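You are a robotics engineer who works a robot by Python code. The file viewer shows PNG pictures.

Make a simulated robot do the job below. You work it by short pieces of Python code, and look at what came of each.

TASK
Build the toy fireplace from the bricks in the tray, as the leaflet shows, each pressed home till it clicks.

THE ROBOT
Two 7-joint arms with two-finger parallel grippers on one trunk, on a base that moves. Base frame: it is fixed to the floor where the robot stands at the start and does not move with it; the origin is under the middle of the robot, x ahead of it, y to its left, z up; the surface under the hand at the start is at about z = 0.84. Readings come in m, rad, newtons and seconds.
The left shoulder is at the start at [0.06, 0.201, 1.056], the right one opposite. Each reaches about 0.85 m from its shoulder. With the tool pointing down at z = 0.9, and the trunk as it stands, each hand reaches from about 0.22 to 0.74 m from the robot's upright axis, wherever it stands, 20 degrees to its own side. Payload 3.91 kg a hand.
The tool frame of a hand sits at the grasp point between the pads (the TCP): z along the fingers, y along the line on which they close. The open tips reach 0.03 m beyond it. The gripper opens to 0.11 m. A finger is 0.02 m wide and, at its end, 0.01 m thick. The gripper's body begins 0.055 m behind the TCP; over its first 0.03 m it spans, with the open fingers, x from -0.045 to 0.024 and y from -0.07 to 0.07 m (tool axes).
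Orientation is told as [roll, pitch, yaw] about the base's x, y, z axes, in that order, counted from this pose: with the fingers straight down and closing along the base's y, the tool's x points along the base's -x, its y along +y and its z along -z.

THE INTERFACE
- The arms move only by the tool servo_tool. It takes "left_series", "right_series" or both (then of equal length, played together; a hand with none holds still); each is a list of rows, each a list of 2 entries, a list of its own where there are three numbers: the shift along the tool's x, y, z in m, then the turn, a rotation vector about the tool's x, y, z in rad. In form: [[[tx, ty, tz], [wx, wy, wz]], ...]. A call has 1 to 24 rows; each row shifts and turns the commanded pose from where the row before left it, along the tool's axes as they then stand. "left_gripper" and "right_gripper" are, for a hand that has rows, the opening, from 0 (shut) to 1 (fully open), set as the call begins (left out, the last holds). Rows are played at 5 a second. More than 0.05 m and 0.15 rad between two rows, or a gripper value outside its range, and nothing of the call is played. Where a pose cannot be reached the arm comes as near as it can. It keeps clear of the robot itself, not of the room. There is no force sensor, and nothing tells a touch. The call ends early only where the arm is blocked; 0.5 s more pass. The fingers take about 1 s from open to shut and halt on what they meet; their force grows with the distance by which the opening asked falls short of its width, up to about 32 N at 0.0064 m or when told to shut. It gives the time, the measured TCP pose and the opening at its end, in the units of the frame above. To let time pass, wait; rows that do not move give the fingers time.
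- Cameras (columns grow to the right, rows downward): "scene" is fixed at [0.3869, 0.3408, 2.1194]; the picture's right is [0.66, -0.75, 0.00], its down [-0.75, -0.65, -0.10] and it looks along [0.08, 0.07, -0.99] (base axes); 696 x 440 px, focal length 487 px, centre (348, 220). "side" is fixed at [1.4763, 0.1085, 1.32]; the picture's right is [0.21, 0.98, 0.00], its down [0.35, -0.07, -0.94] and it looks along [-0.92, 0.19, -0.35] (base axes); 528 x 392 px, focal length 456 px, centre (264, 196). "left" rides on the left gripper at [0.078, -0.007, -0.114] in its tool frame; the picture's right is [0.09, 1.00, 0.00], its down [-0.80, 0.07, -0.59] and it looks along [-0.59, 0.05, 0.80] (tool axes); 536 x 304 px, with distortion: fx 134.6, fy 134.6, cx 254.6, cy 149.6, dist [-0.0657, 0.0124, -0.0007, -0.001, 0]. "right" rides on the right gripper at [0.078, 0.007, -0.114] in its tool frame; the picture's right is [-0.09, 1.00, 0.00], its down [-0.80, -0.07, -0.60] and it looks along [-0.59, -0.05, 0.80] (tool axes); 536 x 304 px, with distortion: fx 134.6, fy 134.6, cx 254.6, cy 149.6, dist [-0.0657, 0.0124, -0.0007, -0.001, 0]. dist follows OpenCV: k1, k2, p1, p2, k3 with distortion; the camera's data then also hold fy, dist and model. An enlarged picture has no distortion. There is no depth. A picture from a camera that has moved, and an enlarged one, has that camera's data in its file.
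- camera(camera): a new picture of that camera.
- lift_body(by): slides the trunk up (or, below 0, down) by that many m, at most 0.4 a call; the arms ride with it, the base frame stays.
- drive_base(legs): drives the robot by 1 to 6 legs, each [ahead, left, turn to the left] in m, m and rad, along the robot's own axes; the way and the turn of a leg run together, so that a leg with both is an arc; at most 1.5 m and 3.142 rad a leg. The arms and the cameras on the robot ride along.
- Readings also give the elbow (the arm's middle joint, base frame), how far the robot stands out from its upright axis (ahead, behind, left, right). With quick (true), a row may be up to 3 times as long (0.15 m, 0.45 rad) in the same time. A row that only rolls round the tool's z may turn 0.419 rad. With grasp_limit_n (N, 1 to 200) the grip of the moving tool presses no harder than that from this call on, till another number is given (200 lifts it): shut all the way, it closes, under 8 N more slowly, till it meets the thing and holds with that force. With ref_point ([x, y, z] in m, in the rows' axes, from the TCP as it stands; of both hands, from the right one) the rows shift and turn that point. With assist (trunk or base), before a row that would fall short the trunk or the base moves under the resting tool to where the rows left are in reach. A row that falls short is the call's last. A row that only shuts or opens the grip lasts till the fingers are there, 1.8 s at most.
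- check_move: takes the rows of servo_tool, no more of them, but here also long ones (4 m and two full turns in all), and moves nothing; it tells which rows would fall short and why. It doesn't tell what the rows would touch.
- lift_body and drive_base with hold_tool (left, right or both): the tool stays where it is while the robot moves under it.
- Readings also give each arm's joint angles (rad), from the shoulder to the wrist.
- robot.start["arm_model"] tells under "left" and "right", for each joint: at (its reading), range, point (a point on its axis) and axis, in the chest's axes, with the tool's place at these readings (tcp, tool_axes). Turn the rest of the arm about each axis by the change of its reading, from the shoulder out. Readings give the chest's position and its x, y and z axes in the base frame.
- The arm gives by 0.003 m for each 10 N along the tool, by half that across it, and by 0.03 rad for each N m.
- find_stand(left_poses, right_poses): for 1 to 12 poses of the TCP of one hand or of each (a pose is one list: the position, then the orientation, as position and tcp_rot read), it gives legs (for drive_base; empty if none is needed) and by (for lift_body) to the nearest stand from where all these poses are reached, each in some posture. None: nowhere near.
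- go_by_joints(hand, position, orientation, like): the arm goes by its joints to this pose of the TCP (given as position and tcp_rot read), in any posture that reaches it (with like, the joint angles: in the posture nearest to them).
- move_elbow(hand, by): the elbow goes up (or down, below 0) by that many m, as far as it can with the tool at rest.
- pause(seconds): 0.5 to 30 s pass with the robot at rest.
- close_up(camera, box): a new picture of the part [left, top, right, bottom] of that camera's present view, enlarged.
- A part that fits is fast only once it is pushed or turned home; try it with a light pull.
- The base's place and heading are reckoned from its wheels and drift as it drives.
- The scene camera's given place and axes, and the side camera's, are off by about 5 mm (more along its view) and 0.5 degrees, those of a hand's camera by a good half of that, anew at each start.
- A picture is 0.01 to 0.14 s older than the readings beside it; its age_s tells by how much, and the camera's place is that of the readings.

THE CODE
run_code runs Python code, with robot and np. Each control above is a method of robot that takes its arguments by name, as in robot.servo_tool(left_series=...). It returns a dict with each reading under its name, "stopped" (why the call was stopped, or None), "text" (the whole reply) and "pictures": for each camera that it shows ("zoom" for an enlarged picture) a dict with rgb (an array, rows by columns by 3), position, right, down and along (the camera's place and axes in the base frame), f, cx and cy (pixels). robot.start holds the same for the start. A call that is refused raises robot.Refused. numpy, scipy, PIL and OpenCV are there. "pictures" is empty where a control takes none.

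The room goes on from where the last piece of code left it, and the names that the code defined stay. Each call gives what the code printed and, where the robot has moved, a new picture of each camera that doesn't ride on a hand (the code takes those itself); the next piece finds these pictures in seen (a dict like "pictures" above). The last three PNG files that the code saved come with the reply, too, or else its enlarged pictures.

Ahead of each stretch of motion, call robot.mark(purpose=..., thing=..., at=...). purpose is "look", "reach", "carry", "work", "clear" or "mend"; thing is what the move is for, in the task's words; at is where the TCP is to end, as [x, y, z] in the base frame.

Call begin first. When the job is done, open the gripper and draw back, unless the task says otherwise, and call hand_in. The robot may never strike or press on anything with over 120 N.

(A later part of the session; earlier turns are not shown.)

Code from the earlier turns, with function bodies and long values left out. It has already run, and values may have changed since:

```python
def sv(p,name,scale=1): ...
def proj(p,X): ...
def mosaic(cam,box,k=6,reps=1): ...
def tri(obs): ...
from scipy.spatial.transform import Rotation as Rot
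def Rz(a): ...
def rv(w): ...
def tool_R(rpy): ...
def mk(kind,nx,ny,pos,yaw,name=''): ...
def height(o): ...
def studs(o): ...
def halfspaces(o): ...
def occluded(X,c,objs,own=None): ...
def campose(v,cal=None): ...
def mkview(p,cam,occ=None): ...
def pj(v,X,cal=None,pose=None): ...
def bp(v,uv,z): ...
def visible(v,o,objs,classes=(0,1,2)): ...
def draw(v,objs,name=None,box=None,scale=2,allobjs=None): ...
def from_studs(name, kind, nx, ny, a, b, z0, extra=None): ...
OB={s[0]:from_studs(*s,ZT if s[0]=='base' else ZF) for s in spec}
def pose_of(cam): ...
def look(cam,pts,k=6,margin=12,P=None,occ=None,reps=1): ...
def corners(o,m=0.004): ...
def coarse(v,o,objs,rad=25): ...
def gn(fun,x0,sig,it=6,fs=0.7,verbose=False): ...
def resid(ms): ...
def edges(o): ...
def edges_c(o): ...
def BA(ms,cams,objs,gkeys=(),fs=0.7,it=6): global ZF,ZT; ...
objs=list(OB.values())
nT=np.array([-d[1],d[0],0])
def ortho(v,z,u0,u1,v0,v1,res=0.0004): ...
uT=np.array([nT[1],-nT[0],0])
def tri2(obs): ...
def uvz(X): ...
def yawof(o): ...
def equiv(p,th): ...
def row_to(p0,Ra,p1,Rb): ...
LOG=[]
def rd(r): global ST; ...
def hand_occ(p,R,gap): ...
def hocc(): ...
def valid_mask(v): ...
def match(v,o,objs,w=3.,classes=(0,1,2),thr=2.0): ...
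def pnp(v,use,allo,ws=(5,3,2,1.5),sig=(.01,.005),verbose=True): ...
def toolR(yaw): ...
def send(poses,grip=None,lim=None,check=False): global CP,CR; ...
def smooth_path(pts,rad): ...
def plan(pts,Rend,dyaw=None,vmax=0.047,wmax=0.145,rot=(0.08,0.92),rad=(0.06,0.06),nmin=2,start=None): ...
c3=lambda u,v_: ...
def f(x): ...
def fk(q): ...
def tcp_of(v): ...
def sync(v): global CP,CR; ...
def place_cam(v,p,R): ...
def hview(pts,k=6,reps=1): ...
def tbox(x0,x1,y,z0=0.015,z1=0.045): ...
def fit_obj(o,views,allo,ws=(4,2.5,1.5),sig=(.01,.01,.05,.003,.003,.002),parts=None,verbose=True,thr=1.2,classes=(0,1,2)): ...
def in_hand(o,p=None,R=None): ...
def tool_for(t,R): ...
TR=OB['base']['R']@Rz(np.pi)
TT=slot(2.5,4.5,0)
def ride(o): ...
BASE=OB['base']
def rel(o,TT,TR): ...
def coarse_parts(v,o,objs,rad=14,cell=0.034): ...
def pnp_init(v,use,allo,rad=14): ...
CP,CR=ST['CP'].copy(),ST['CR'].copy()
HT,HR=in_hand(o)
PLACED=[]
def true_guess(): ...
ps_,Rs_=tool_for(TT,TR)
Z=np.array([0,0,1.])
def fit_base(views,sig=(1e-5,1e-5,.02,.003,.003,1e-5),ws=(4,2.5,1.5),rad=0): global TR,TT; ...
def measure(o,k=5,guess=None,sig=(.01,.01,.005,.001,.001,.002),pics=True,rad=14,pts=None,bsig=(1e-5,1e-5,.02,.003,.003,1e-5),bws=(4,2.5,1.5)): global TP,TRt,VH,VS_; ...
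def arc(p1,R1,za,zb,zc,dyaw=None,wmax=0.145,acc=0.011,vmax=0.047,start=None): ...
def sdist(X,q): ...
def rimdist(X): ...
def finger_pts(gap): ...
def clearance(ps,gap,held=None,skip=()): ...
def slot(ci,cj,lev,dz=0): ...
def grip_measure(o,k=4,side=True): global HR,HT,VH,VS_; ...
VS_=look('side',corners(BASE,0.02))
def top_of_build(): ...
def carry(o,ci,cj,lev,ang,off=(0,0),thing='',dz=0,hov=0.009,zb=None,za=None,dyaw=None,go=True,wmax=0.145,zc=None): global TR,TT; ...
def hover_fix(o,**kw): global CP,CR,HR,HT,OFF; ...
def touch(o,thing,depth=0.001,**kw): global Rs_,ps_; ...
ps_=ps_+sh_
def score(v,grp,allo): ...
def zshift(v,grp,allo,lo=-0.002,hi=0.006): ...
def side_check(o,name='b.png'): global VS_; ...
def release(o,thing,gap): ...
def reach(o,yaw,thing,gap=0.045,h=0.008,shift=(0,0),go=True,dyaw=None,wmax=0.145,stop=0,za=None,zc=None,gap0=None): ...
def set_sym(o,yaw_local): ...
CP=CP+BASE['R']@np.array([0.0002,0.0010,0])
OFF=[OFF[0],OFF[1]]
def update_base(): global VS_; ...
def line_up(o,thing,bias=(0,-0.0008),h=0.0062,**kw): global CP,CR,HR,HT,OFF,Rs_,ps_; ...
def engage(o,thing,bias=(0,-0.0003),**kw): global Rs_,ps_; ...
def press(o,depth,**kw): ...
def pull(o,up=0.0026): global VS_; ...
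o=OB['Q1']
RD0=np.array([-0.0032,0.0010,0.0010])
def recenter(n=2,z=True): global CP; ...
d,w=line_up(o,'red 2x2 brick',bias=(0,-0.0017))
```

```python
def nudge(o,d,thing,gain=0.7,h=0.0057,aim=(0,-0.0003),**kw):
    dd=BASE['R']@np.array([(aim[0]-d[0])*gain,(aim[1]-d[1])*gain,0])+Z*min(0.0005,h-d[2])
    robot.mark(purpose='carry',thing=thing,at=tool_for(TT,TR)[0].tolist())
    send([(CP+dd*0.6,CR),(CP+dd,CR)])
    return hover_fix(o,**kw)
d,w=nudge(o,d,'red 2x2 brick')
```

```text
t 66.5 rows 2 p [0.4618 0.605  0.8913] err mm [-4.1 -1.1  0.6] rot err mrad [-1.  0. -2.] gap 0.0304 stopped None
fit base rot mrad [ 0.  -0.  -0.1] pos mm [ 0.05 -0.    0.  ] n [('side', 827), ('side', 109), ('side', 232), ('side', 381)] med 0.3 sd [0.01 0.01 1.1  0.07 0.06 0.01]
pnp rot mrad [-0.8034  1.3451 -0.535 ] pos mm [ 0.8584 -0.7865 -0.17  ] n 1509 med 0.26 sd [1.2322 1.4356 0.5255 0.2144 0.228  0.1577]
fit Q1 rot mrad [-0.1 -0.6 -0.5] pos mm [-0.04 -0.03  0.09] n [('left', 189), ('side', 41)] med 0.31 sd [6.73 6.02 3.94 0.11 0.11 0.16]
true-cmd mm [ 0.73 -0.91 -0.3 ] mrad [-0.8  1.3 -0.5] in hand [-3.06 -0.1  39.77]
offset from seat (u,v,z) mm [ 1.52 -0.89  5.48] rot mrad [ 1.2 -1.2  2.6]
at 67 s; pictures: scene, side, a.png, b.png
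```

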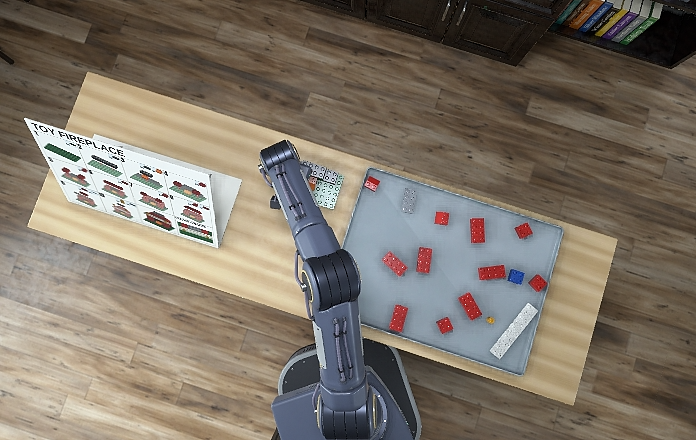

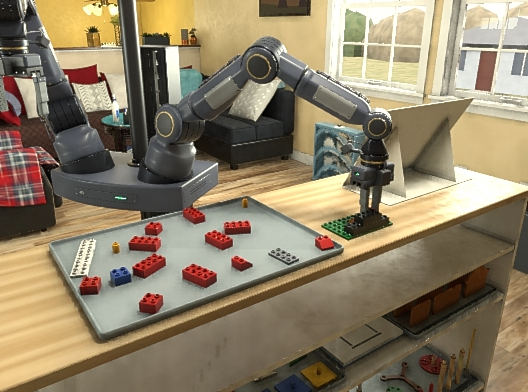

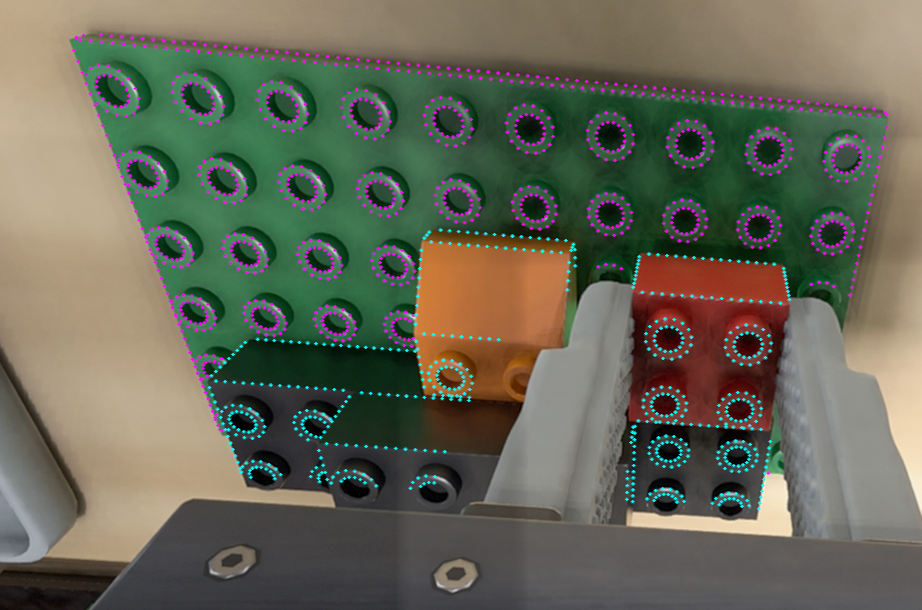

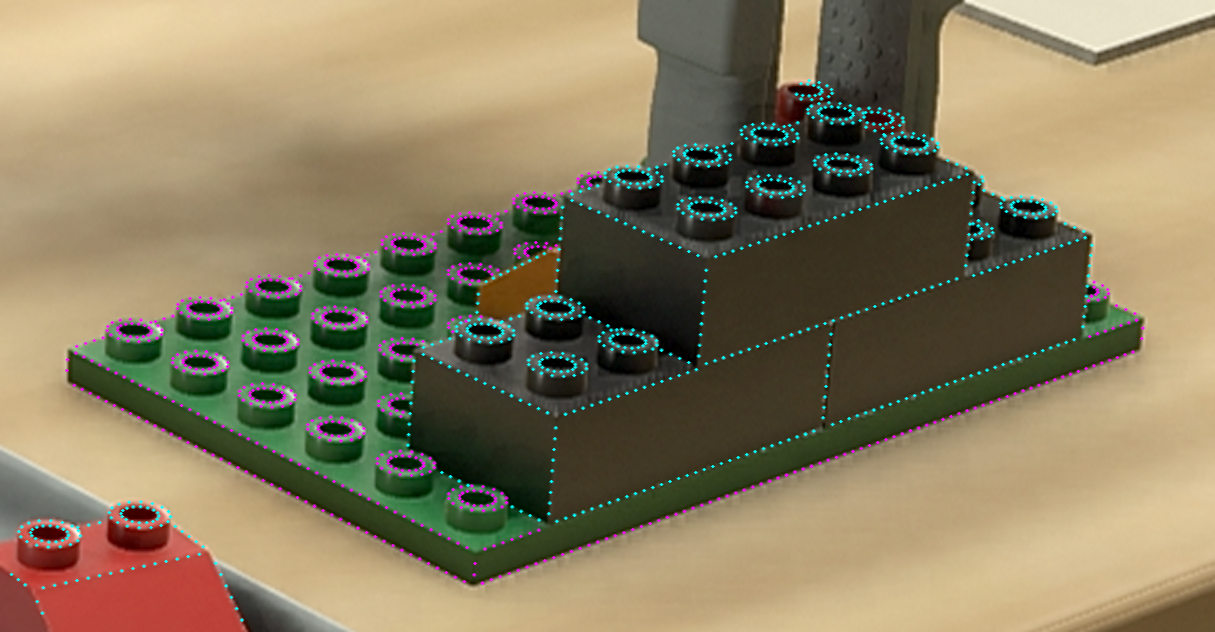

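```python
CUM=np.array([-0.00065,-0.0004,0.00128]); HIST=[]
def hover_fix(o,**kw):
    global CP,CR,HT,HR,OFF,CUM
    d,w=measure(o,guess=(CP,CR),**kw); CUM=CUM+TP-CP; CP,CR=TP.copy(),TRt.copy(); HT,HR=in_hand(o); OFF=[CP-ST['p'],CR@ST['R'].T]
    HIST.append((ST['t'],uvz(CUM)*1e3)); print('true-raw uvz',np.round(uvz(CUM)*1e3,2))
    return d,w
MEAN=np.array([-0.0002,0.0001,0.0013])
def drift(f=0.55):
    e=(MEAN-uvz(CUM))*f; return e[0]*uT+e[1]*nT
def recenter():
    global CP,CUM
    e=MEAN[0]*uT+MEAN[1]*nT+Z*MEAN[2]-CUM; CP=CP+e; CUM=CUM+e
def engage(o,thing,bias=(0,0),**kw):
    global ps_,Rs_
    ps_,Rs_=tool_for(TT,TR); ps_=ps_+BASE['R']@np.array([bias[0],bias[1]-0.0002,0])-drift()
    h=min((CP-ps_)[2],0.0058)
    robot.mark(purpose='work',thing=thing,at=ps_.tolist())
    rows=[(ps_+Z*h,Rs_)]*(1 if np.linalg.norm((CP-ps_)[:2])>0.0007 else 0)
    send(rows+[(ps_+Z*min(h,0.0053),Rs_),(ps_+Z*0.0035,Rs_),(ps_+Z*0.0015,Rs_)])
    d,w=measure(o,**kw); print('true-raw uvz',np.round(uvz(CUM+TP-CP)*1e3,2))
    ok=np.hypot(d[0],d[1])<0.00055 and d[2]<0.0040 and abs(w[2])<0.015
    print('engaged',ok); return ok
if engage(o,'red 2x2 brick',bias=(0,0.0003)):
    if press(o,0.007): print('holds',pull(o))
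```

```text
t 67.5 rows 4 p [0.4632 0.6081 0.8892] err mm [-3.4  1.5  2.8] rot err mrad [ 1. -6.  1.] gap 0.0304 stopped None
fit base rot mrad [ 0.  -0.  -0.2] pos mm [0.18 0.18 0.  ] n [('side', 835), ('side', 109), ('side', 230), ('side', 382)] med 0.27 sd [0.01 0.01 1.08 0.07 0.06 0.01]
pnp rot mrad [-1.8509  1.9711 -0.8003] pos mm [-1.0304 -0.9449  0.3434] n 1482 med 0.28 sd [1.2411 1.4279 0.5255 0.2102 0.2268 0.1571]
fit Q1 rot mrad [ 0.2 -0.5 -0.3] pos mm [-0.03  0.    0.07] n [('left', 185), ('side', 29)] med 0.36 sd [6.77 5.98 3.95 0.12 0.12 0.2 ]
true-cmd mm [0.18 0.46 2.01] mrad [-0.9 -3.3  1.8] in hand [-3.03 -0.08 39.71]
offset from seat (u,v,z) mm [-0.03 -0.19  3.59] rot mrad [ 3.2 -2.1  1.7]
true-raw uvz [-0.24 -0.41  3.29]
engaged True
t 68.3 rows 3 p [0.4618 0.6072 0.8868] err mm [-4.8  0.6  8.9] rot err mrad [ 1. -6.  1.] gap 0.0304 stopped None
drop mm 2.4
fit base rot mrad [ 0.  -0.  -0.3] pos mm [0.02 0.01 0.  ] n [('side', 828), ('side', 109), ('side', 229), ('side', 380)] med 0.31 sd [0.01 0.01 1.11 0.07 0.06 0.01]
pnp rot mrad [-1.0555  2.0665 -0.9328] pos mm [ 0.4429 -0.1195 -0.5627] n 1437 med 0.28 sd [1.2671 1.4684 0.5248 0.2123 0.226  0.1563]
fit Q1 rot mrad [ 1.7 -2.7 -0.2] pos mm [-0.13 -0.01  0.33] n [('left', 188)] med 0.25 sd [6.6  5.63 3.91 0.22 0.15 0.41]
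true-cmd mm [0.25 0.47 7.23] mrad [-0.1 -3.2  1.7] in hand [-2.96 -0.05 39.44]
offset from seat (u,v,z) mm [-0.07 -0.22  0.58] rot mrad [ 6.1 -0.9  1.9]
home True
t 69.3 rows 3 p [0.4628 0.6089 0.888 ] err mm [-3.8  2.3  0.5] rot err mrad [ 2. -3.  1.] gap 0.0304 stopped None
side view: build rose mm (np.float64(1.2), np.float64(0.6), 2.96)
holds True
at 69 s; pictures: scene, side, a.png, b.png, c.png
```

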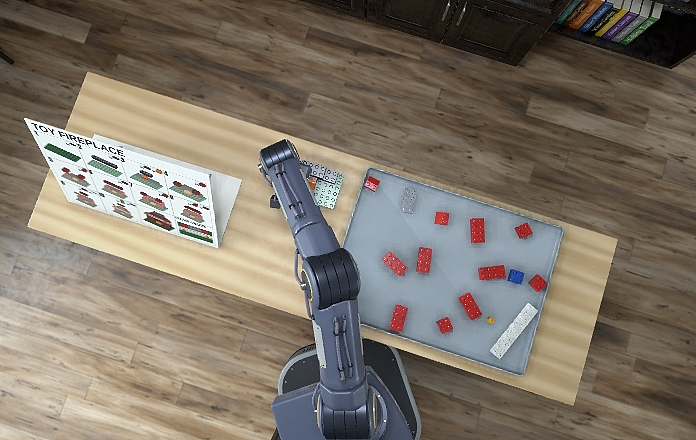

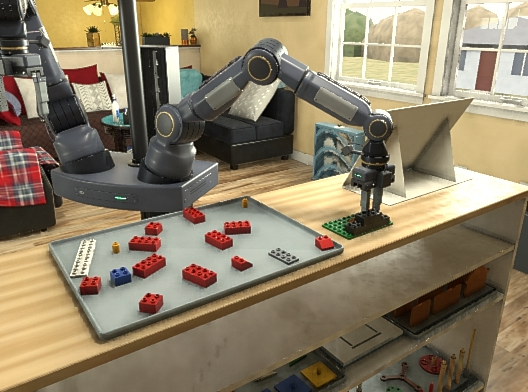

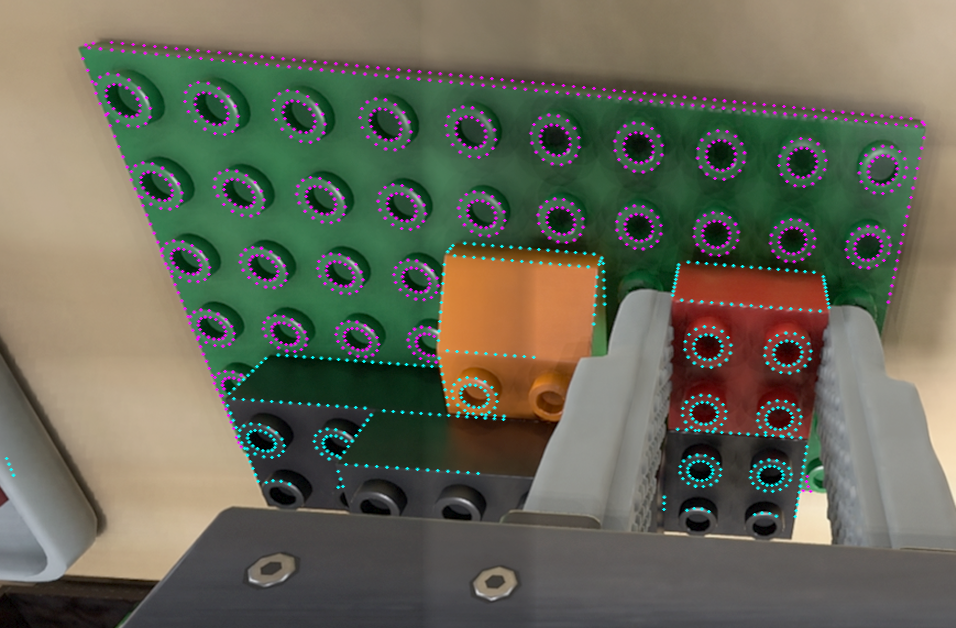

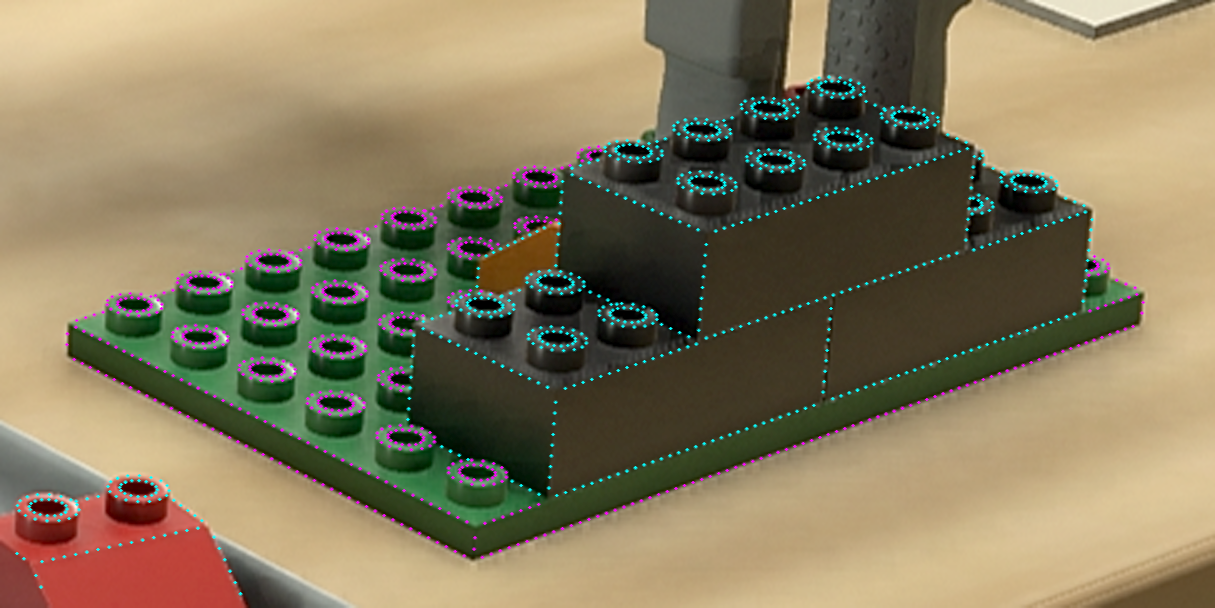

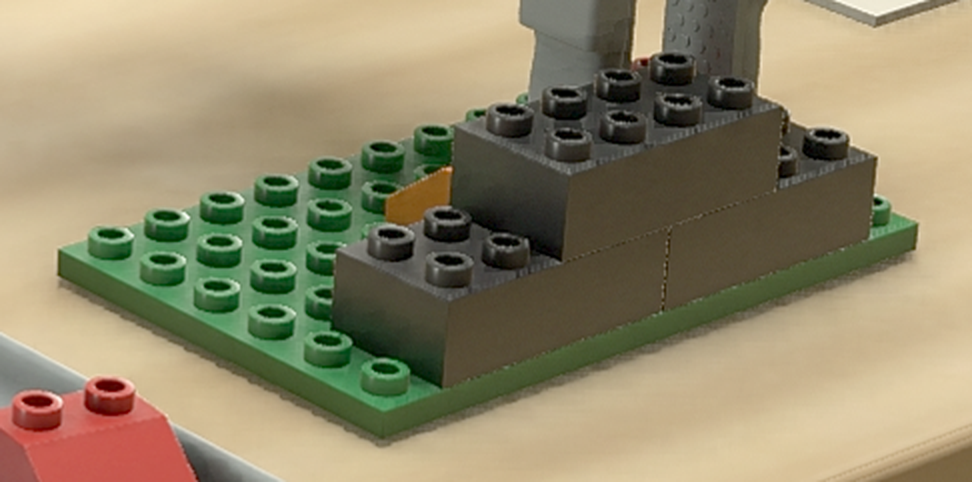

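```python
def rise(h): send([(CP+Z*h*f,CR) for f in(0.2,0.6,1.0)])
release(o,'red 2x2 brick',0.036); rise(0.022); recenter()
o=OB['Q4']; set_sym(o,np.pi/2)
reach(o,yawof(o),'red 2x2 brick',gap=0.045,h=0.0085)
send([(CP,CR)],grip=0); grip_measure(o,k=5)
update_base()
```

```text
t 69.8 rows 2 p [0.4648 0.6088 0.8857] err mm [-1.8  2.2  1.4] rot err mrad [ 0. -5.  0.] gap 0.0304 stopped None
t 70.6 rows 1 p [0.4639 0.6087 0.8853] err mm [-2.7  2.1  1. ] rot err mrad [ 1. -3.  2.] gap 0.0363 stopped None
t 71.7 rows 3 p [0.4633 0.6095 0.9084] err mm [-3.3  2.9  2.1] rot err mrad [ 2. -2.  2.] gap 0.0363 stopped None
19 yaw 65.5 K2:9 K2:13 K2:26 K2:40 O:51 rim:58 rim:58 rim:58 R1:47 R1:47 R1:47 R6:50 R6:47 Q4:43 Q4:31 Q4:17 Q4:7 Q4:6 Q4:6
every row is in reach
t 75.9 rows 19 p [0.4346 0.0589 0.8834] err mm [-4.3 -0.3  0.2] rot err mrad [ 6. -4. -4.] gap 0.0457 stopped None
q [ 0.007  0.363 -0.204  2.211 -0.534  0.567  1.93 ]
t 76.9 rows 1 p [0.4346 0.0587 0.8836] err mm [-4.3 -0.5  0.4] rot err mrad [ 7. -2. -4.] gap 0.0303 stopped None
coarse [-1 10] [-1.8 -0.1 -1.5]
fit Q4 rot mrad [-0.6  0.1  0.7] pos mm [-0.16 -0.25 -0.11] n [('left', 189)] med 0.33 sd [3.5  3.74 5.17 0.11 0.23 0.41]
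in hand [-1.46  0.01 37.16] [ 0.1  0.6 -0.7]
fit base rot mrad [ 0.  -0.   0.4] pos mm [0.11 0.03 0.  ] n [('side', 851), ('side', 109), ('side', 230), ('side', 383)] med 0.29 sd [0.01 0.01 1.03 0.07 0.05 0.01]
base [0.4894 0.5653 0.8387] -66.57
at 77 s; pictures: scene, side, a.png
```

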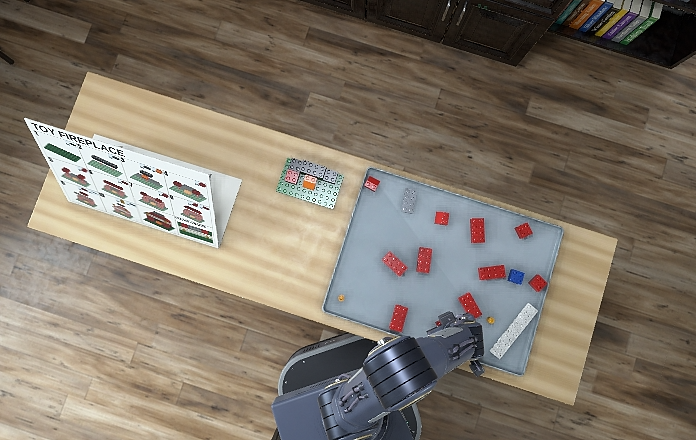

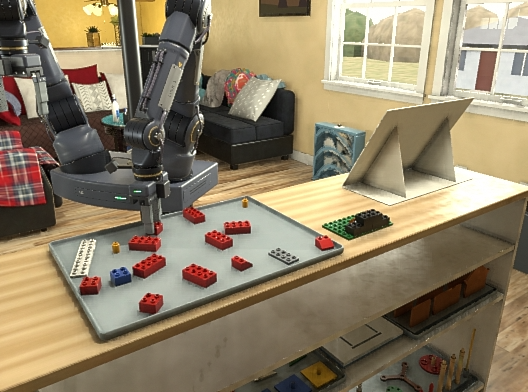

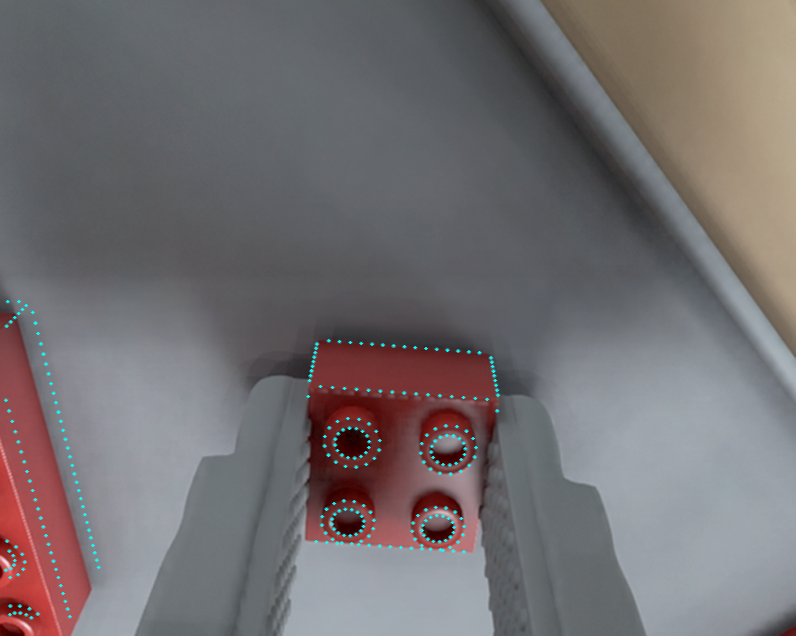

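```python
def line_up(o,thing,bias=(0,0),h=0.0060,**kw):
    global ps_,Rs_
    ps_,Rs_=tool_for(TT,TR); ps_=ps_+BASE['R']@np.array([bias[0],bias[1],0])-drift(0.75); d=CP-ps_; dl=d*[1,1,0]
    robot.mark(purpose='carry',thing=thing,at=ps_.tolist())
    rows=[(ps_+dl*0.3+Z*(h+d[2])/2,Rs_)] if np.linalg.norm(dl)>0.002 else []
    send(rows+[(ps_+Z*h,Rs_),(ps_+Z*h,Rs_)])
    return hover_fix(o,**kw)
carry(o,7.5,2.5,0,np.pi/2,off=(0.0015,-0.004),thing='red 2x2 brick',hov=0.009)
d,w=hover_fix(o)
d,w=line_up(o,'red 2x2 brick',bias=(0,-0.0004))
```

```text
18 yaw [ 0.  -0.  23.4] rim:35 rim:38 R5:49 R5:63 R6:56 R1:50 R1:48 R1:48 R1:48 rim:61 rim:59 rim:58 K2:37 K2:16 K2:4 K2:4 K1:4 K1:4
every row is in reach
t 80.8 rows 18 p [0.4982 0.5195 0.8915] err mm [-5.9  1.8  0.2] rot err mrad [-0. -2.  3.] gap 0.0303 stopped None
q [ 1.044  0.541 -0.463  1.342  0.216  0.958 -0.56 ]
fit base rot mrad [ 0.  -0.  -0.2] pos mm [-0.   -0.02  0.  ] n [('side', 477), ('side', 109), ('side', 230), ('side', 384)] med 0.3 sd [0.01 0.01 1.15 0.08 0.07 0.01]
pnp rot mrad [0.1559 1.9421 2.7823] pos mm [-1.7002 -0.1543 -0.8353] n 1405 med 0.29 sd [1.6183 1.8099 0.6593 0.3013 0.2569 0.2229]
fit Q4 rot mrad [-2.5  4.4 -0.3] pos mm [ 0.14  0.02 -0.39] n [('left', 187), ('side', 118)] med 0.31 sd [5.84 5.65 3.52 0.1  0.09 0.09]
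true-cmd mm [-2.02  0.06 -0.97] mrad [0.2 1.9 2.8] in hand [-1.55 -0.03 37.54]
offset from seat (u,v,z) mm [ 0.63 -5.78  7.65] rot mrad [-6.8  0.4  2.7]
true-raw uvz [-1.05 -1.74  0.33]
t 81.5 rows 3 p [0.5023 0.5194 0.8902] err mm [-2.7 -1.   1.5] rot err mrad [ 6. -2. -7.] gap 0.0303 stopped None
fit base rot mrad [ 0. -0. -0.] pos mm [ 0.   -0.01  0.  ] n [('side', 465), ('side', 109), ('side', 230), ('side', 383)] med 0.3 sd [0.01 0.01 1.16 0.08 0.07 0.01]
pnp rot mrad [ 2.857  -0.2613 -6.6852] pos mm [ 0.2004 -1.0425  0.6925] n 1496 med 0.31 sd [1.501  1.6152 0.6136 0.2679 0.2361 0.2012]
fit Q4 rot mrad [-0.5  3.1 -0.1] pos mm [-0.02 -0.07  0.04] n [('left', 186), ('side', 115)] med 0.38 sd [6.07 5.97 3.59 0.11 0.09 0.1 ]
true-cmd mm [ 0.48 -1.2   0.82] mrad [ 2.9 -0.3 -6.7] in hand [-1.47 -0.08 37.51]
offset from seat (u,v,z) mm [ 0.61 -1.83  6.86] rot mrad [-1.7  3.3 -6.8]
true-raw uvz [ 0.24 -1.77  1.15]
at 82 s; pictures: scene, side, a.png, b.png
```

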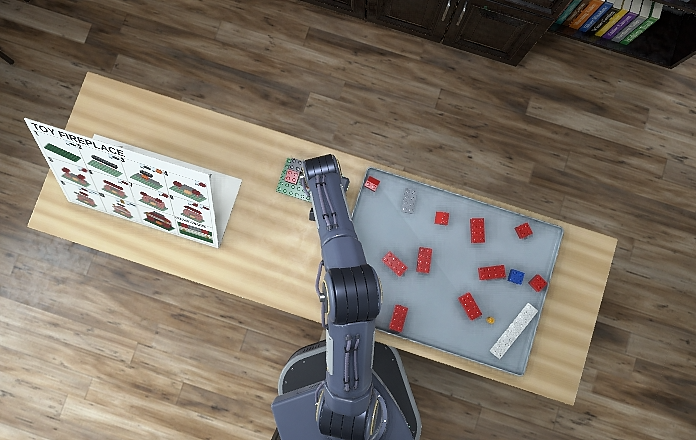

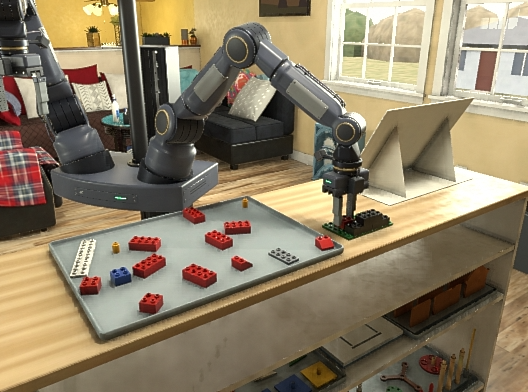

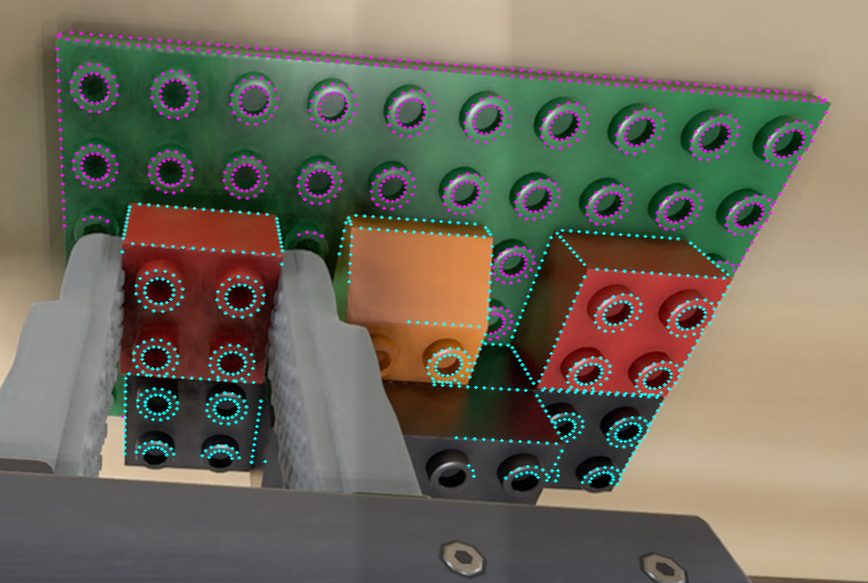

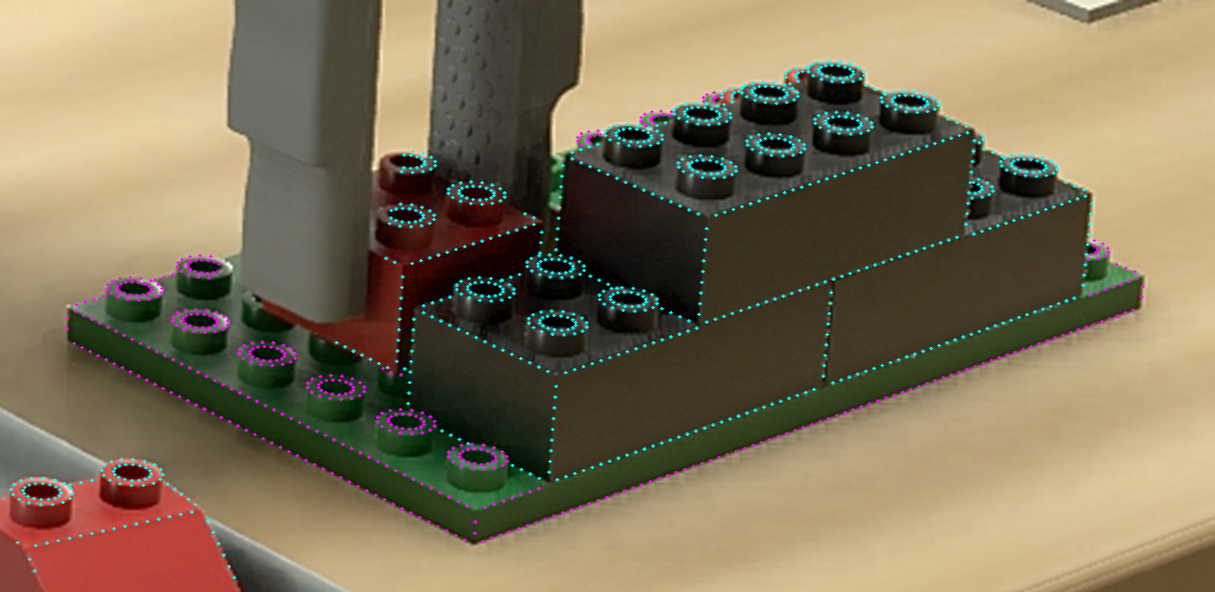

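```python
if engage(o,'red 2x2 brick',bias=(0,0.0008)):
    if press(o,0.007): print('holds',pull(o,0.003))
```

```text
t 82.6 rows 4 p [0.5037 0.5215 0.8879] err mm [-2.8  1.3  3.8] rot err mrad [-2. -5. -0.] gap 0.0303 stopped None
fit base rot mrad [ 0.  -0.   0.9] pos mm [ 0.04 -0.18  0.  ] n [('side', 463), ('side', 109), ('side', 223), ('side', 380)] med 0.3 sd [0.01 0.01 1.16 0.08 0.07 0.01]
pnp rot mrad [1.0355 1.4818 2.4665] pos mm [ 0.2007 -1.1163 -1.2096] n 1449 med 0.32 sd [1.5043 1.6444 0.6193 0.2662 0.2298 0.2002]
fit Q4 rot mrad [-1.1  1.5 -0.5] pos mm [-0.08  0.02  0.07] n [('left', 187), ('side', 106)] med 0.26 sd [5.92 5.43 3.58 0.1  0.1  0.09]
true-cmd mm [0.3  0.3  1.78] mrad [-4.1 -1.   2.6] in hand [-1.39 -0.04 37.44]
offset from seat (u,v,z) mm [ 0.   -0.14  3.35] rot mrad [-2.5 -4.6  1.3]
true-raw uvz [ 0.08 -1.37  2.94]
engaged True
t 83.2 rows 3 p [0.5026 0.5213 0.8838] err mm [-3.9  1.1  8.2] rot err mrad [-1. -2. -0.] gap 0.0303 stopped None
drop mm 4.1
fit base rot mrad [ 0.  -0.   0.2] pos mm [0.18 0.13 0.  ] n [('side', 441), ('side', 109), ('side', 229), ('side', 382)] med 0.31 sd [0.01 0.01 1.18 0.08 0.07 0.01]
pnp rot mrad [0.5047 0.0646 2.029 ] pos mm [ 1.3502 -0.7033 -0.3962] n 1410 med 0.31 sd [1.4794 1.6699 0.607  0.2647 0.2211 0.1963]
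fit Q4 rot mrad [ 1.  -0.6 -0.1] pos mm [0.   0.04 0.05] n [('left', 191), ('side', 84)] med 0.25 sd [6.2  5.29 3.73 0.09 0.1  0.11]
true-cmd mm [0.53 0.43 7.08] mrad [-3.6  0.2  2.2] in hand [-1.5  -0.04 37.46]
offset from seat (u,v,z) mm [-0.   -0.03  0.13] rot mrad [-0.7 -2.5  1. ]
home True
t 84.2 rows 3 p [0.5019 0.5219 0.8848] err mm [-4.6  1.7 -0.8] rot err mrad [-5. -5. -0.] gap 0.0303 stopped None
side view: build rose mm (np.float64(1.6), np.float64(0.4), 2.89)
holds True
at 84 s; pictures: scene, side, a.png, b.png, c.png
```

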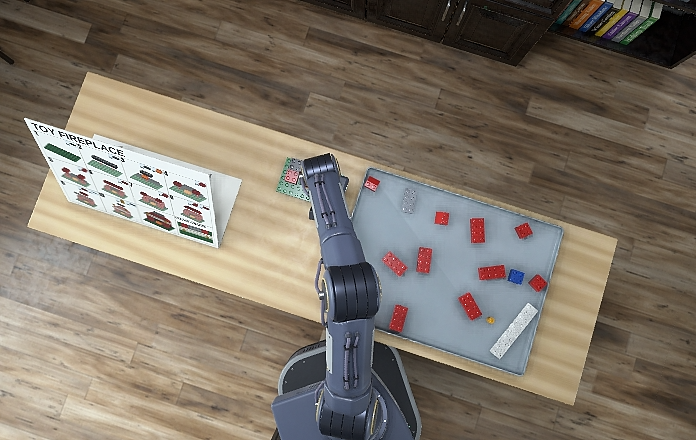

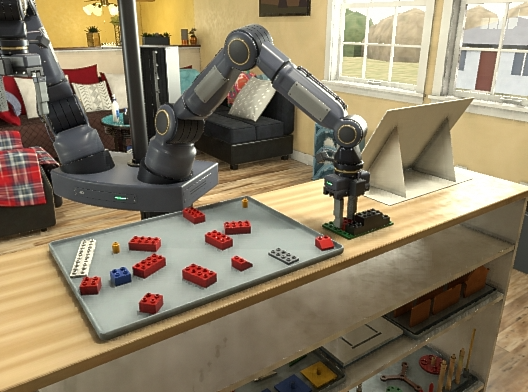

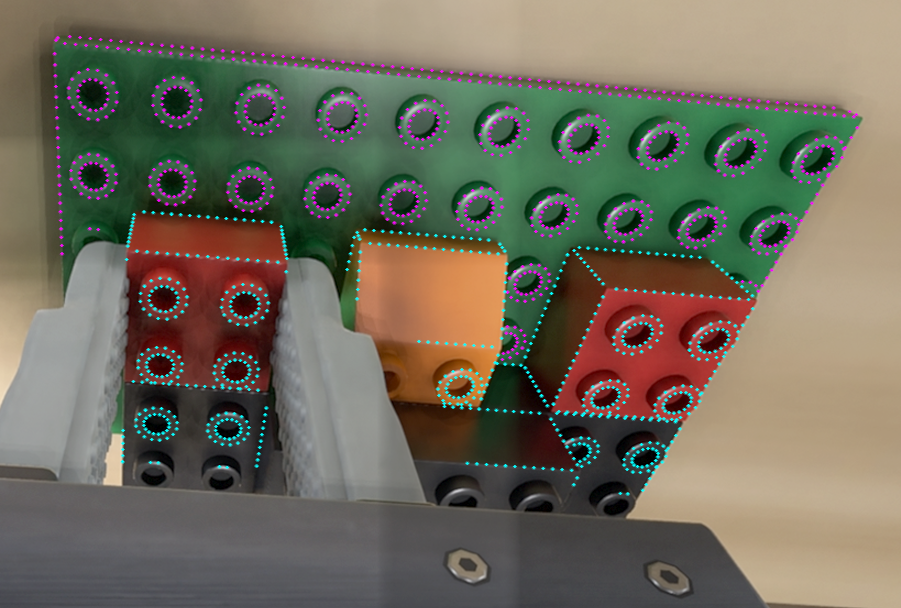

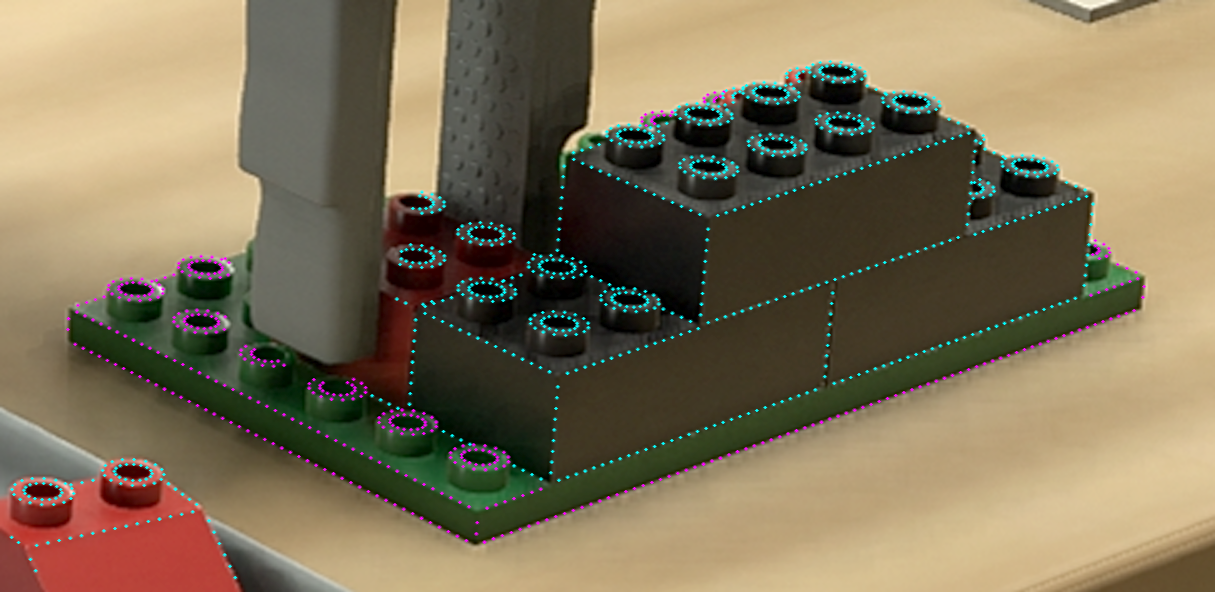

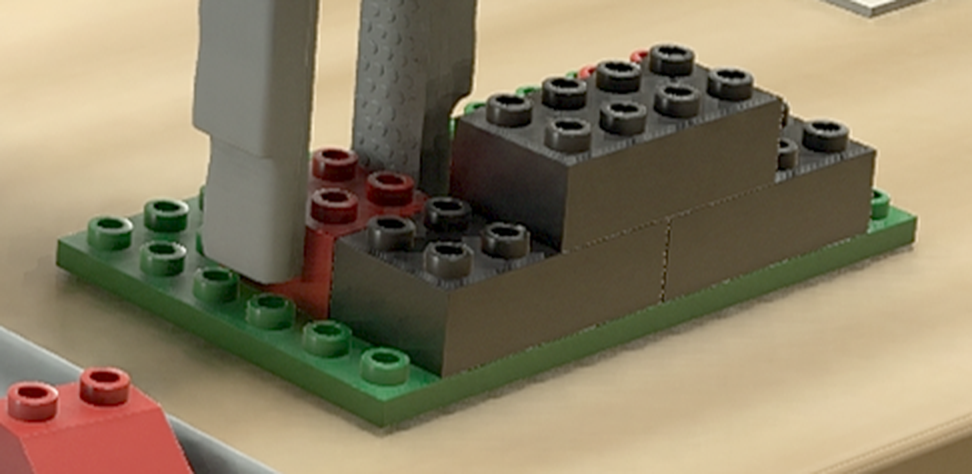

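```python
release(o,'red 2x2 brick',0.036); rise(0.022); MEAN=np.array([-0.0002,-0.0004,0.0012]); recenter()
o=OB['R2']
reach(o,yawof(o)+np.pi/2,'red 2x4 brick',gap=0.077,h=0.008)
send([(CP,CR)],grip=0); grip_measure(o,k=5)
update_base()
ps=carry(o,1.5,3.5,1,np.pi/2,off=(-0.004,0),thing='red 2x4 brick',hov=0.009,go=False)
```

```text
t 84.7 rows 2 p [0.5031 0.5222 0.884 ] err mm [-3.4  2.   2. ] rot err mrad [-2. -3.  2.] gap 0.0303 stopped None
t 85.7 rows 1 p [0.5042 0.5227 0.8823] err mm [-2.3  2.5  0.3] rot err mrad [-4. -1. -1.] gap 0.0363 stopped None
t 86.7 rows 3 p [0.5046 0.522  0.9053] err mm [-1.9  1.8  1.3] rot err mrad [-2. -0.  3.] gap 0.0363 stopped None
18 yaw 122.6 K2:7 K2:11 K2:26 K2:43 Q4:50 rim:58 rim:57 rim:58 GP:65 R1:54 R1:46 R1:45 R1:42 R2:32 R2:17 R2:8 R2:6 R2:6
every row is in reach
t 90.6 rows 18 p [0.5287 0.2073 0.8858] err mm [-3.1  1.3  3.1] rot err mrad [-0. -1. -1.] gap 0.0761 stopped None
q [ 0.07   0.456 -0.726  1.895  0.058  0.658  1.918]
t 91.7 rows 1 p [0.5284 0.2072 0.8859] err mm [-3.4  1.2  3.2] rot err mrad [-2. -0.  5.] gap 0.0624 stopped None
coarse [ 0 -5] [ 0.9 -0.1  0.7]
fit R2 rot mrad [-0.5 -0.9 -2. ] pos mm [-0.22  0.34 -1.08] n [('left', 366)] med 0.29 sd [3.2  3.37 2.74 0.09 0.11 0.23]
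in hand [ 0.47 -0.03 39.81] [   0.9   -0.4 1572.8]
fit base rot mrad [ 0.  -0.   0.3] pos mm [ 0.04 -0.01  0.  ] n [('side', 599), ('side', 108), ('side', 231), ('side', 384)] med 0.29 sd [0.01 0.01 1.05 0.07 0.06 0.01]
base [0.4897 0.5656 0.8387] -66.51
16 yaw [  0.   -0.1 113.6] R1:24 R1:24 R1:27 R1:34 R1:44 R1:48 R1:61 rim:59 Q4:50 K2:29 K2:27 K2:23 K2:15 K2:6 K2:4 K2:4
every row is in reach
at 92 s; pictures: scene, side, a.png
```

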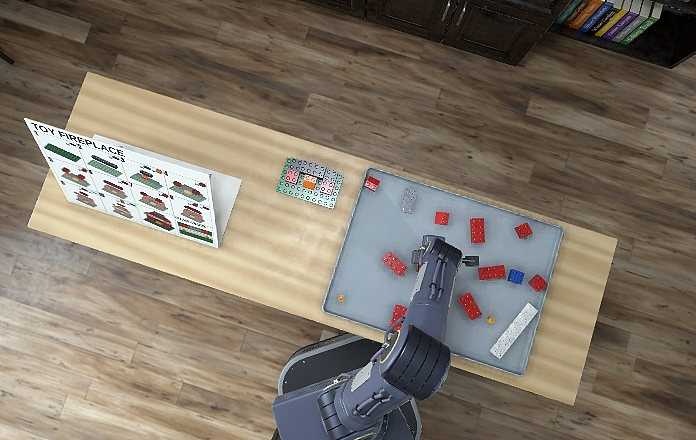

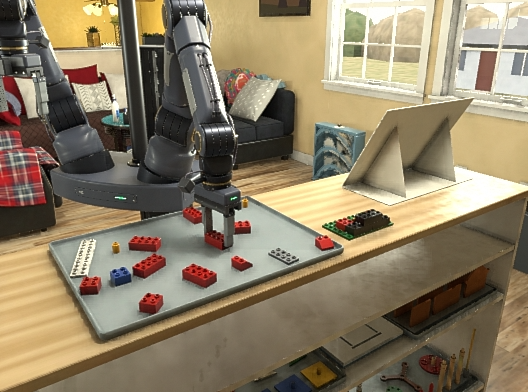

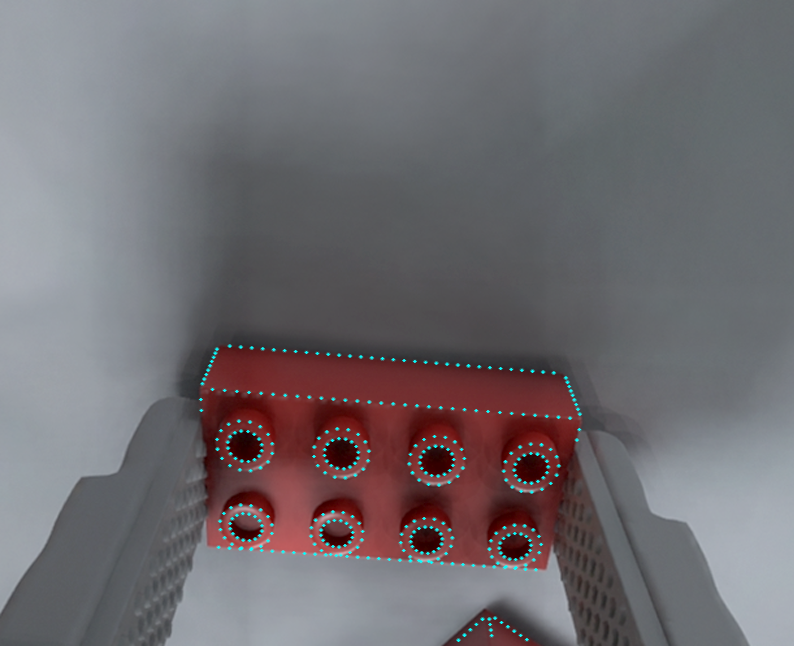

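```python
carry(o,1.5,3.5,1,np.pi/2,off=(-0.004,0),thing='red 2x4 brick',hov=0.009)
d,w=hover_fix(o)
d,w=line_up(o,'red 2x4 brick',bias=(-0.0004,-0.0003))
```

```text
16 yaw [  0.   -0.1 113.6] R1:24 R1:24 R1:27 R1:34 R1:44 R1:48 R1:61 rim:59 Q4:50 K2:29 K2:27 K2:23 K2:15 K2:6 K2:4 K2:4
every row is in reach
t 95.2 rows 16 p [0.4808 0.6226 0.9143] err mm [-2.7  2.5  1.1] rot err mrad [-2. -2.  3.] gap 0.0624 stopped None
q [ 1.197  0.733 -0.667  0.927  0.483  1.251  0.794]
fit base rot mrad [ 0.  -0.  -0.1] pos mm [ 0.04 -0.06  0.  ] n [('side', 596), ('side', 83), ('side', 230), ('side', 382)] med 0.27 sd [0.01 0.01 1.09 0.07 0.06 0.01]
pnp rot mrad [-6.2639 -0.1105  4.6558] pos mm [1.5484 1.8252 1.055 ] n 1733 med 0.44 sd [0.8989 0.9061 0.3962 0.1543 0.1516 0.0819]
fit R2 rot mrad [ 2.8 -0.   0. ] pos mm [ 0.08 -0.18  0.4 ] n [('left', 357), ('side', 296)] med 0.29 sd [3.79 3.45 2.42 0.07 0.06 0.08]
true-cmd mm [1.23 0.94 0.61] mrad [-6.3 -0.1  4.7] in hand [ 0.65 -0.04 39.4 ]
offset from seat (u,v,z) mm [-4.04  1.41 10.02] rot mrad [-1.2 -3.2  4.8]
true-raw uvz [-0.58  1.11  1.81]
t 95.9 rows 3 p [0.482  0.6184 0.912 ] err mm [-3.6  0.8  2.3] rot err mrad [ 4. -8. -3.] gap 0.0624 stopped None
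fit base rot mrad [ 0.  -0.  -0.1] pos mm [0.01 0.01 0.  ] n [('side', 596), ('side', 58), ('side', 229), ('side', 382)] med 0.29 sd [0.01 0.01 1.12 0.08 0.06 0.01]
pnp rot mrad [ 2.4113 -5.3074 -5.4735] pos mm [-1.29   -0.5539 -0.016 ] n 1706 med 0.44 sd [0.9122 0.9027 0.3917 0.1499 0.1503 0.0766]
fit R2 rot mrad [ 1.4  0.2 -0.1] pos mm [ 0.02  0.01 -0.04] n [('left', 350), ('side', 291)] med 0.29 sd [3.8  3.51 2.43 0.07 0.06 0.09]
true-cmd mm [-0.31 -0.08 -0.05] mrad [ 2.4 -5.3 -5.5] in hand [ 0.64 -0.06 39.45]
offset from seat (u,v,z) mm [-0.74  0.75  5.91] rot mrad [ 6.2  1.5 -5.5]
true-raw uvz [-0.63  0.79  1.77]
at 96 s; pictures: scene, side, a.png, b.png
```

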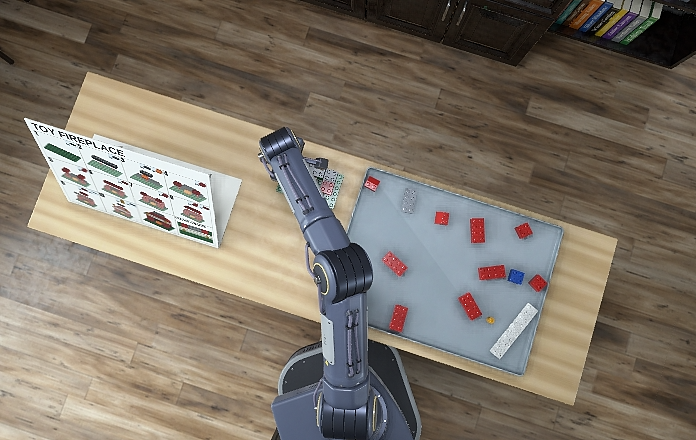

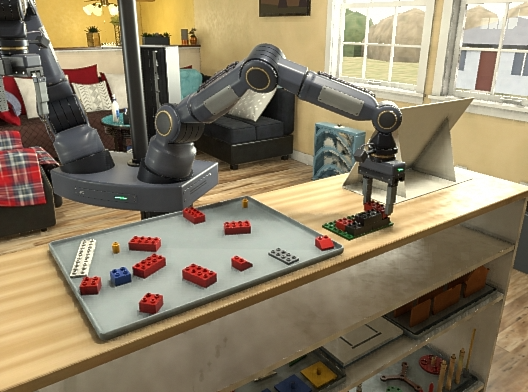

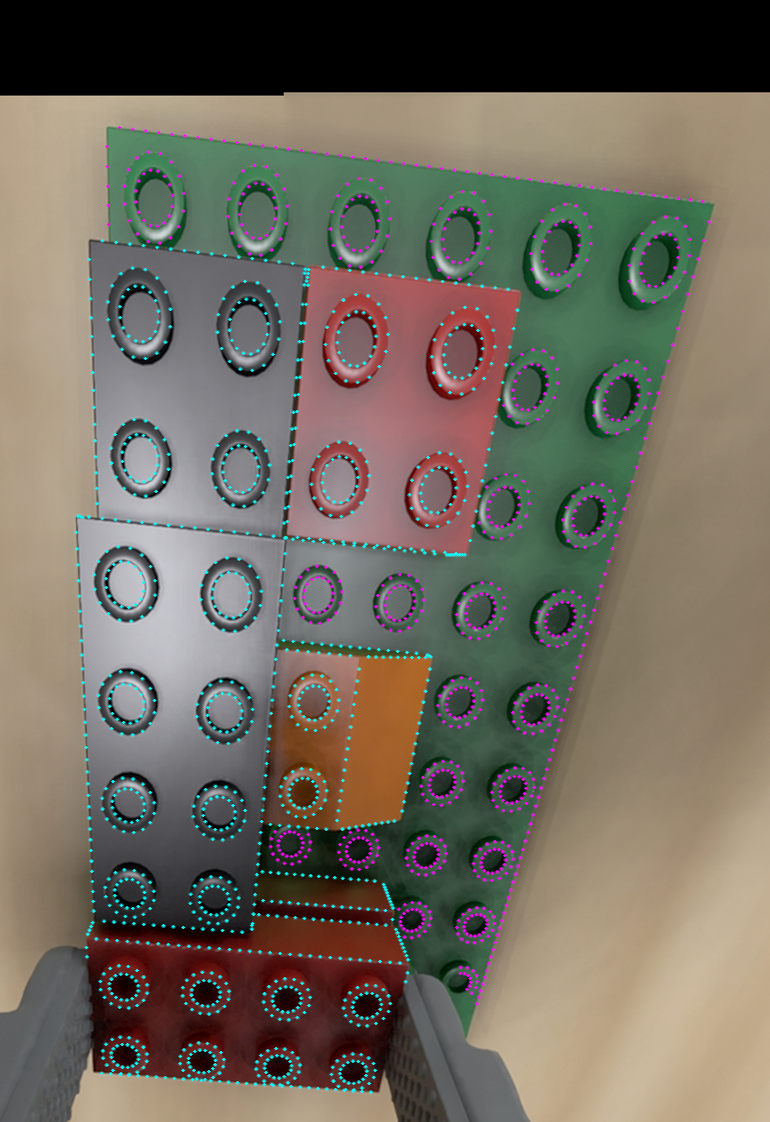

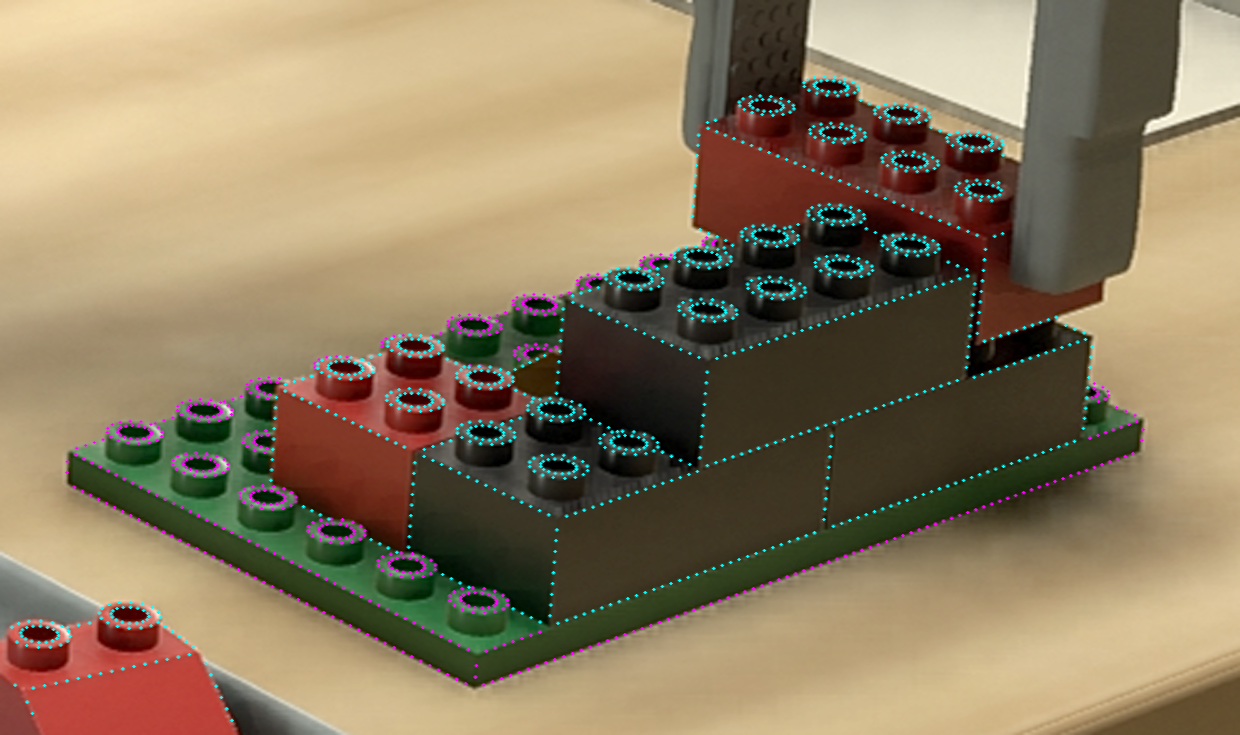

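```python
def hover_fix(o,**kw):
    global CP,CR,HT,HR,OFF,CUM
    d,w=measure(o,guess=(CP,CR),**kw); CUM=CUM+TP-CP; HT,HR=in_hand(o,TP,TRt); CP=TP.copy()
    CR=rv(0.45*Rot.from_matrix(TRt@CR.T).as_rotvec())@CR; OFF=[TP-ST['p'],TRt@ST['R'].T]
    HIST.append((ST['t'],uvz(CUM)*1e3)); print('true-raw uvz',np.round(uvz(CUM)*1e3,2))
    return d,w
def drift(f=0.55):
    e=(MEAN-uvz(CUM))*f; return e[0]*uT+e[1]*0.45*nT
CR=rv(-0.5*np.array([0.0024,-0.0053,-0.0055]))@CR
if engage(o,'red 2x4 brick',bias=(0.0002,-0.0002)):
    if press(o,0.0125): print('holds',pull(o,0.003))
```

```text
t 96.9 rows 4 p [0.4793 0.6178 0.9105] err mm [-5.6  1.2  5.2] rot err mrad [ 6. -8.  3.] gap 0.0624 stopped None
fit base rot mrad [ 0.  -0.  -0.1] pos mm [ 0.03 -0.02  0.  ] n [('side', 592), ('side', 58), ('side', 231), ('side', 381)] med 0.28 sd [0.01 0.01 1.12 0.08 0.06 0.01]
pnp rot mrad [-1.7256 -0.2427  3.1545] pos mm [ 1.2257 -0.0422  0.3579] n 1692 med 0.44 sd [0.9371 0.9283 0.3964 0.1533 0.1541 0.0761]
fit R2 rot mrad [-0.9  1.4  0.4] pos mm [-0.04  0.1  -0.28] n [('left', 349), ('side', 289)] med 0.25 sd [3.74 3.43 2.44 0.07 0.06 0.08]
true-cmd mm [-1.37 -0.12  3.14] mrad [ 2.6 -6.2  3.7] in hand [ 0.53 -0.05 39.72]
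offset from seat (u,v,z) mm [-0.61 -1.17  4.36] rot mrad [ 5.1 -0.5  4.1]
true-raw uvz [-1.06 -0.51  4.9 ]
engaged False
at 97 s; pictures: scene, side, a.png, b.png
```

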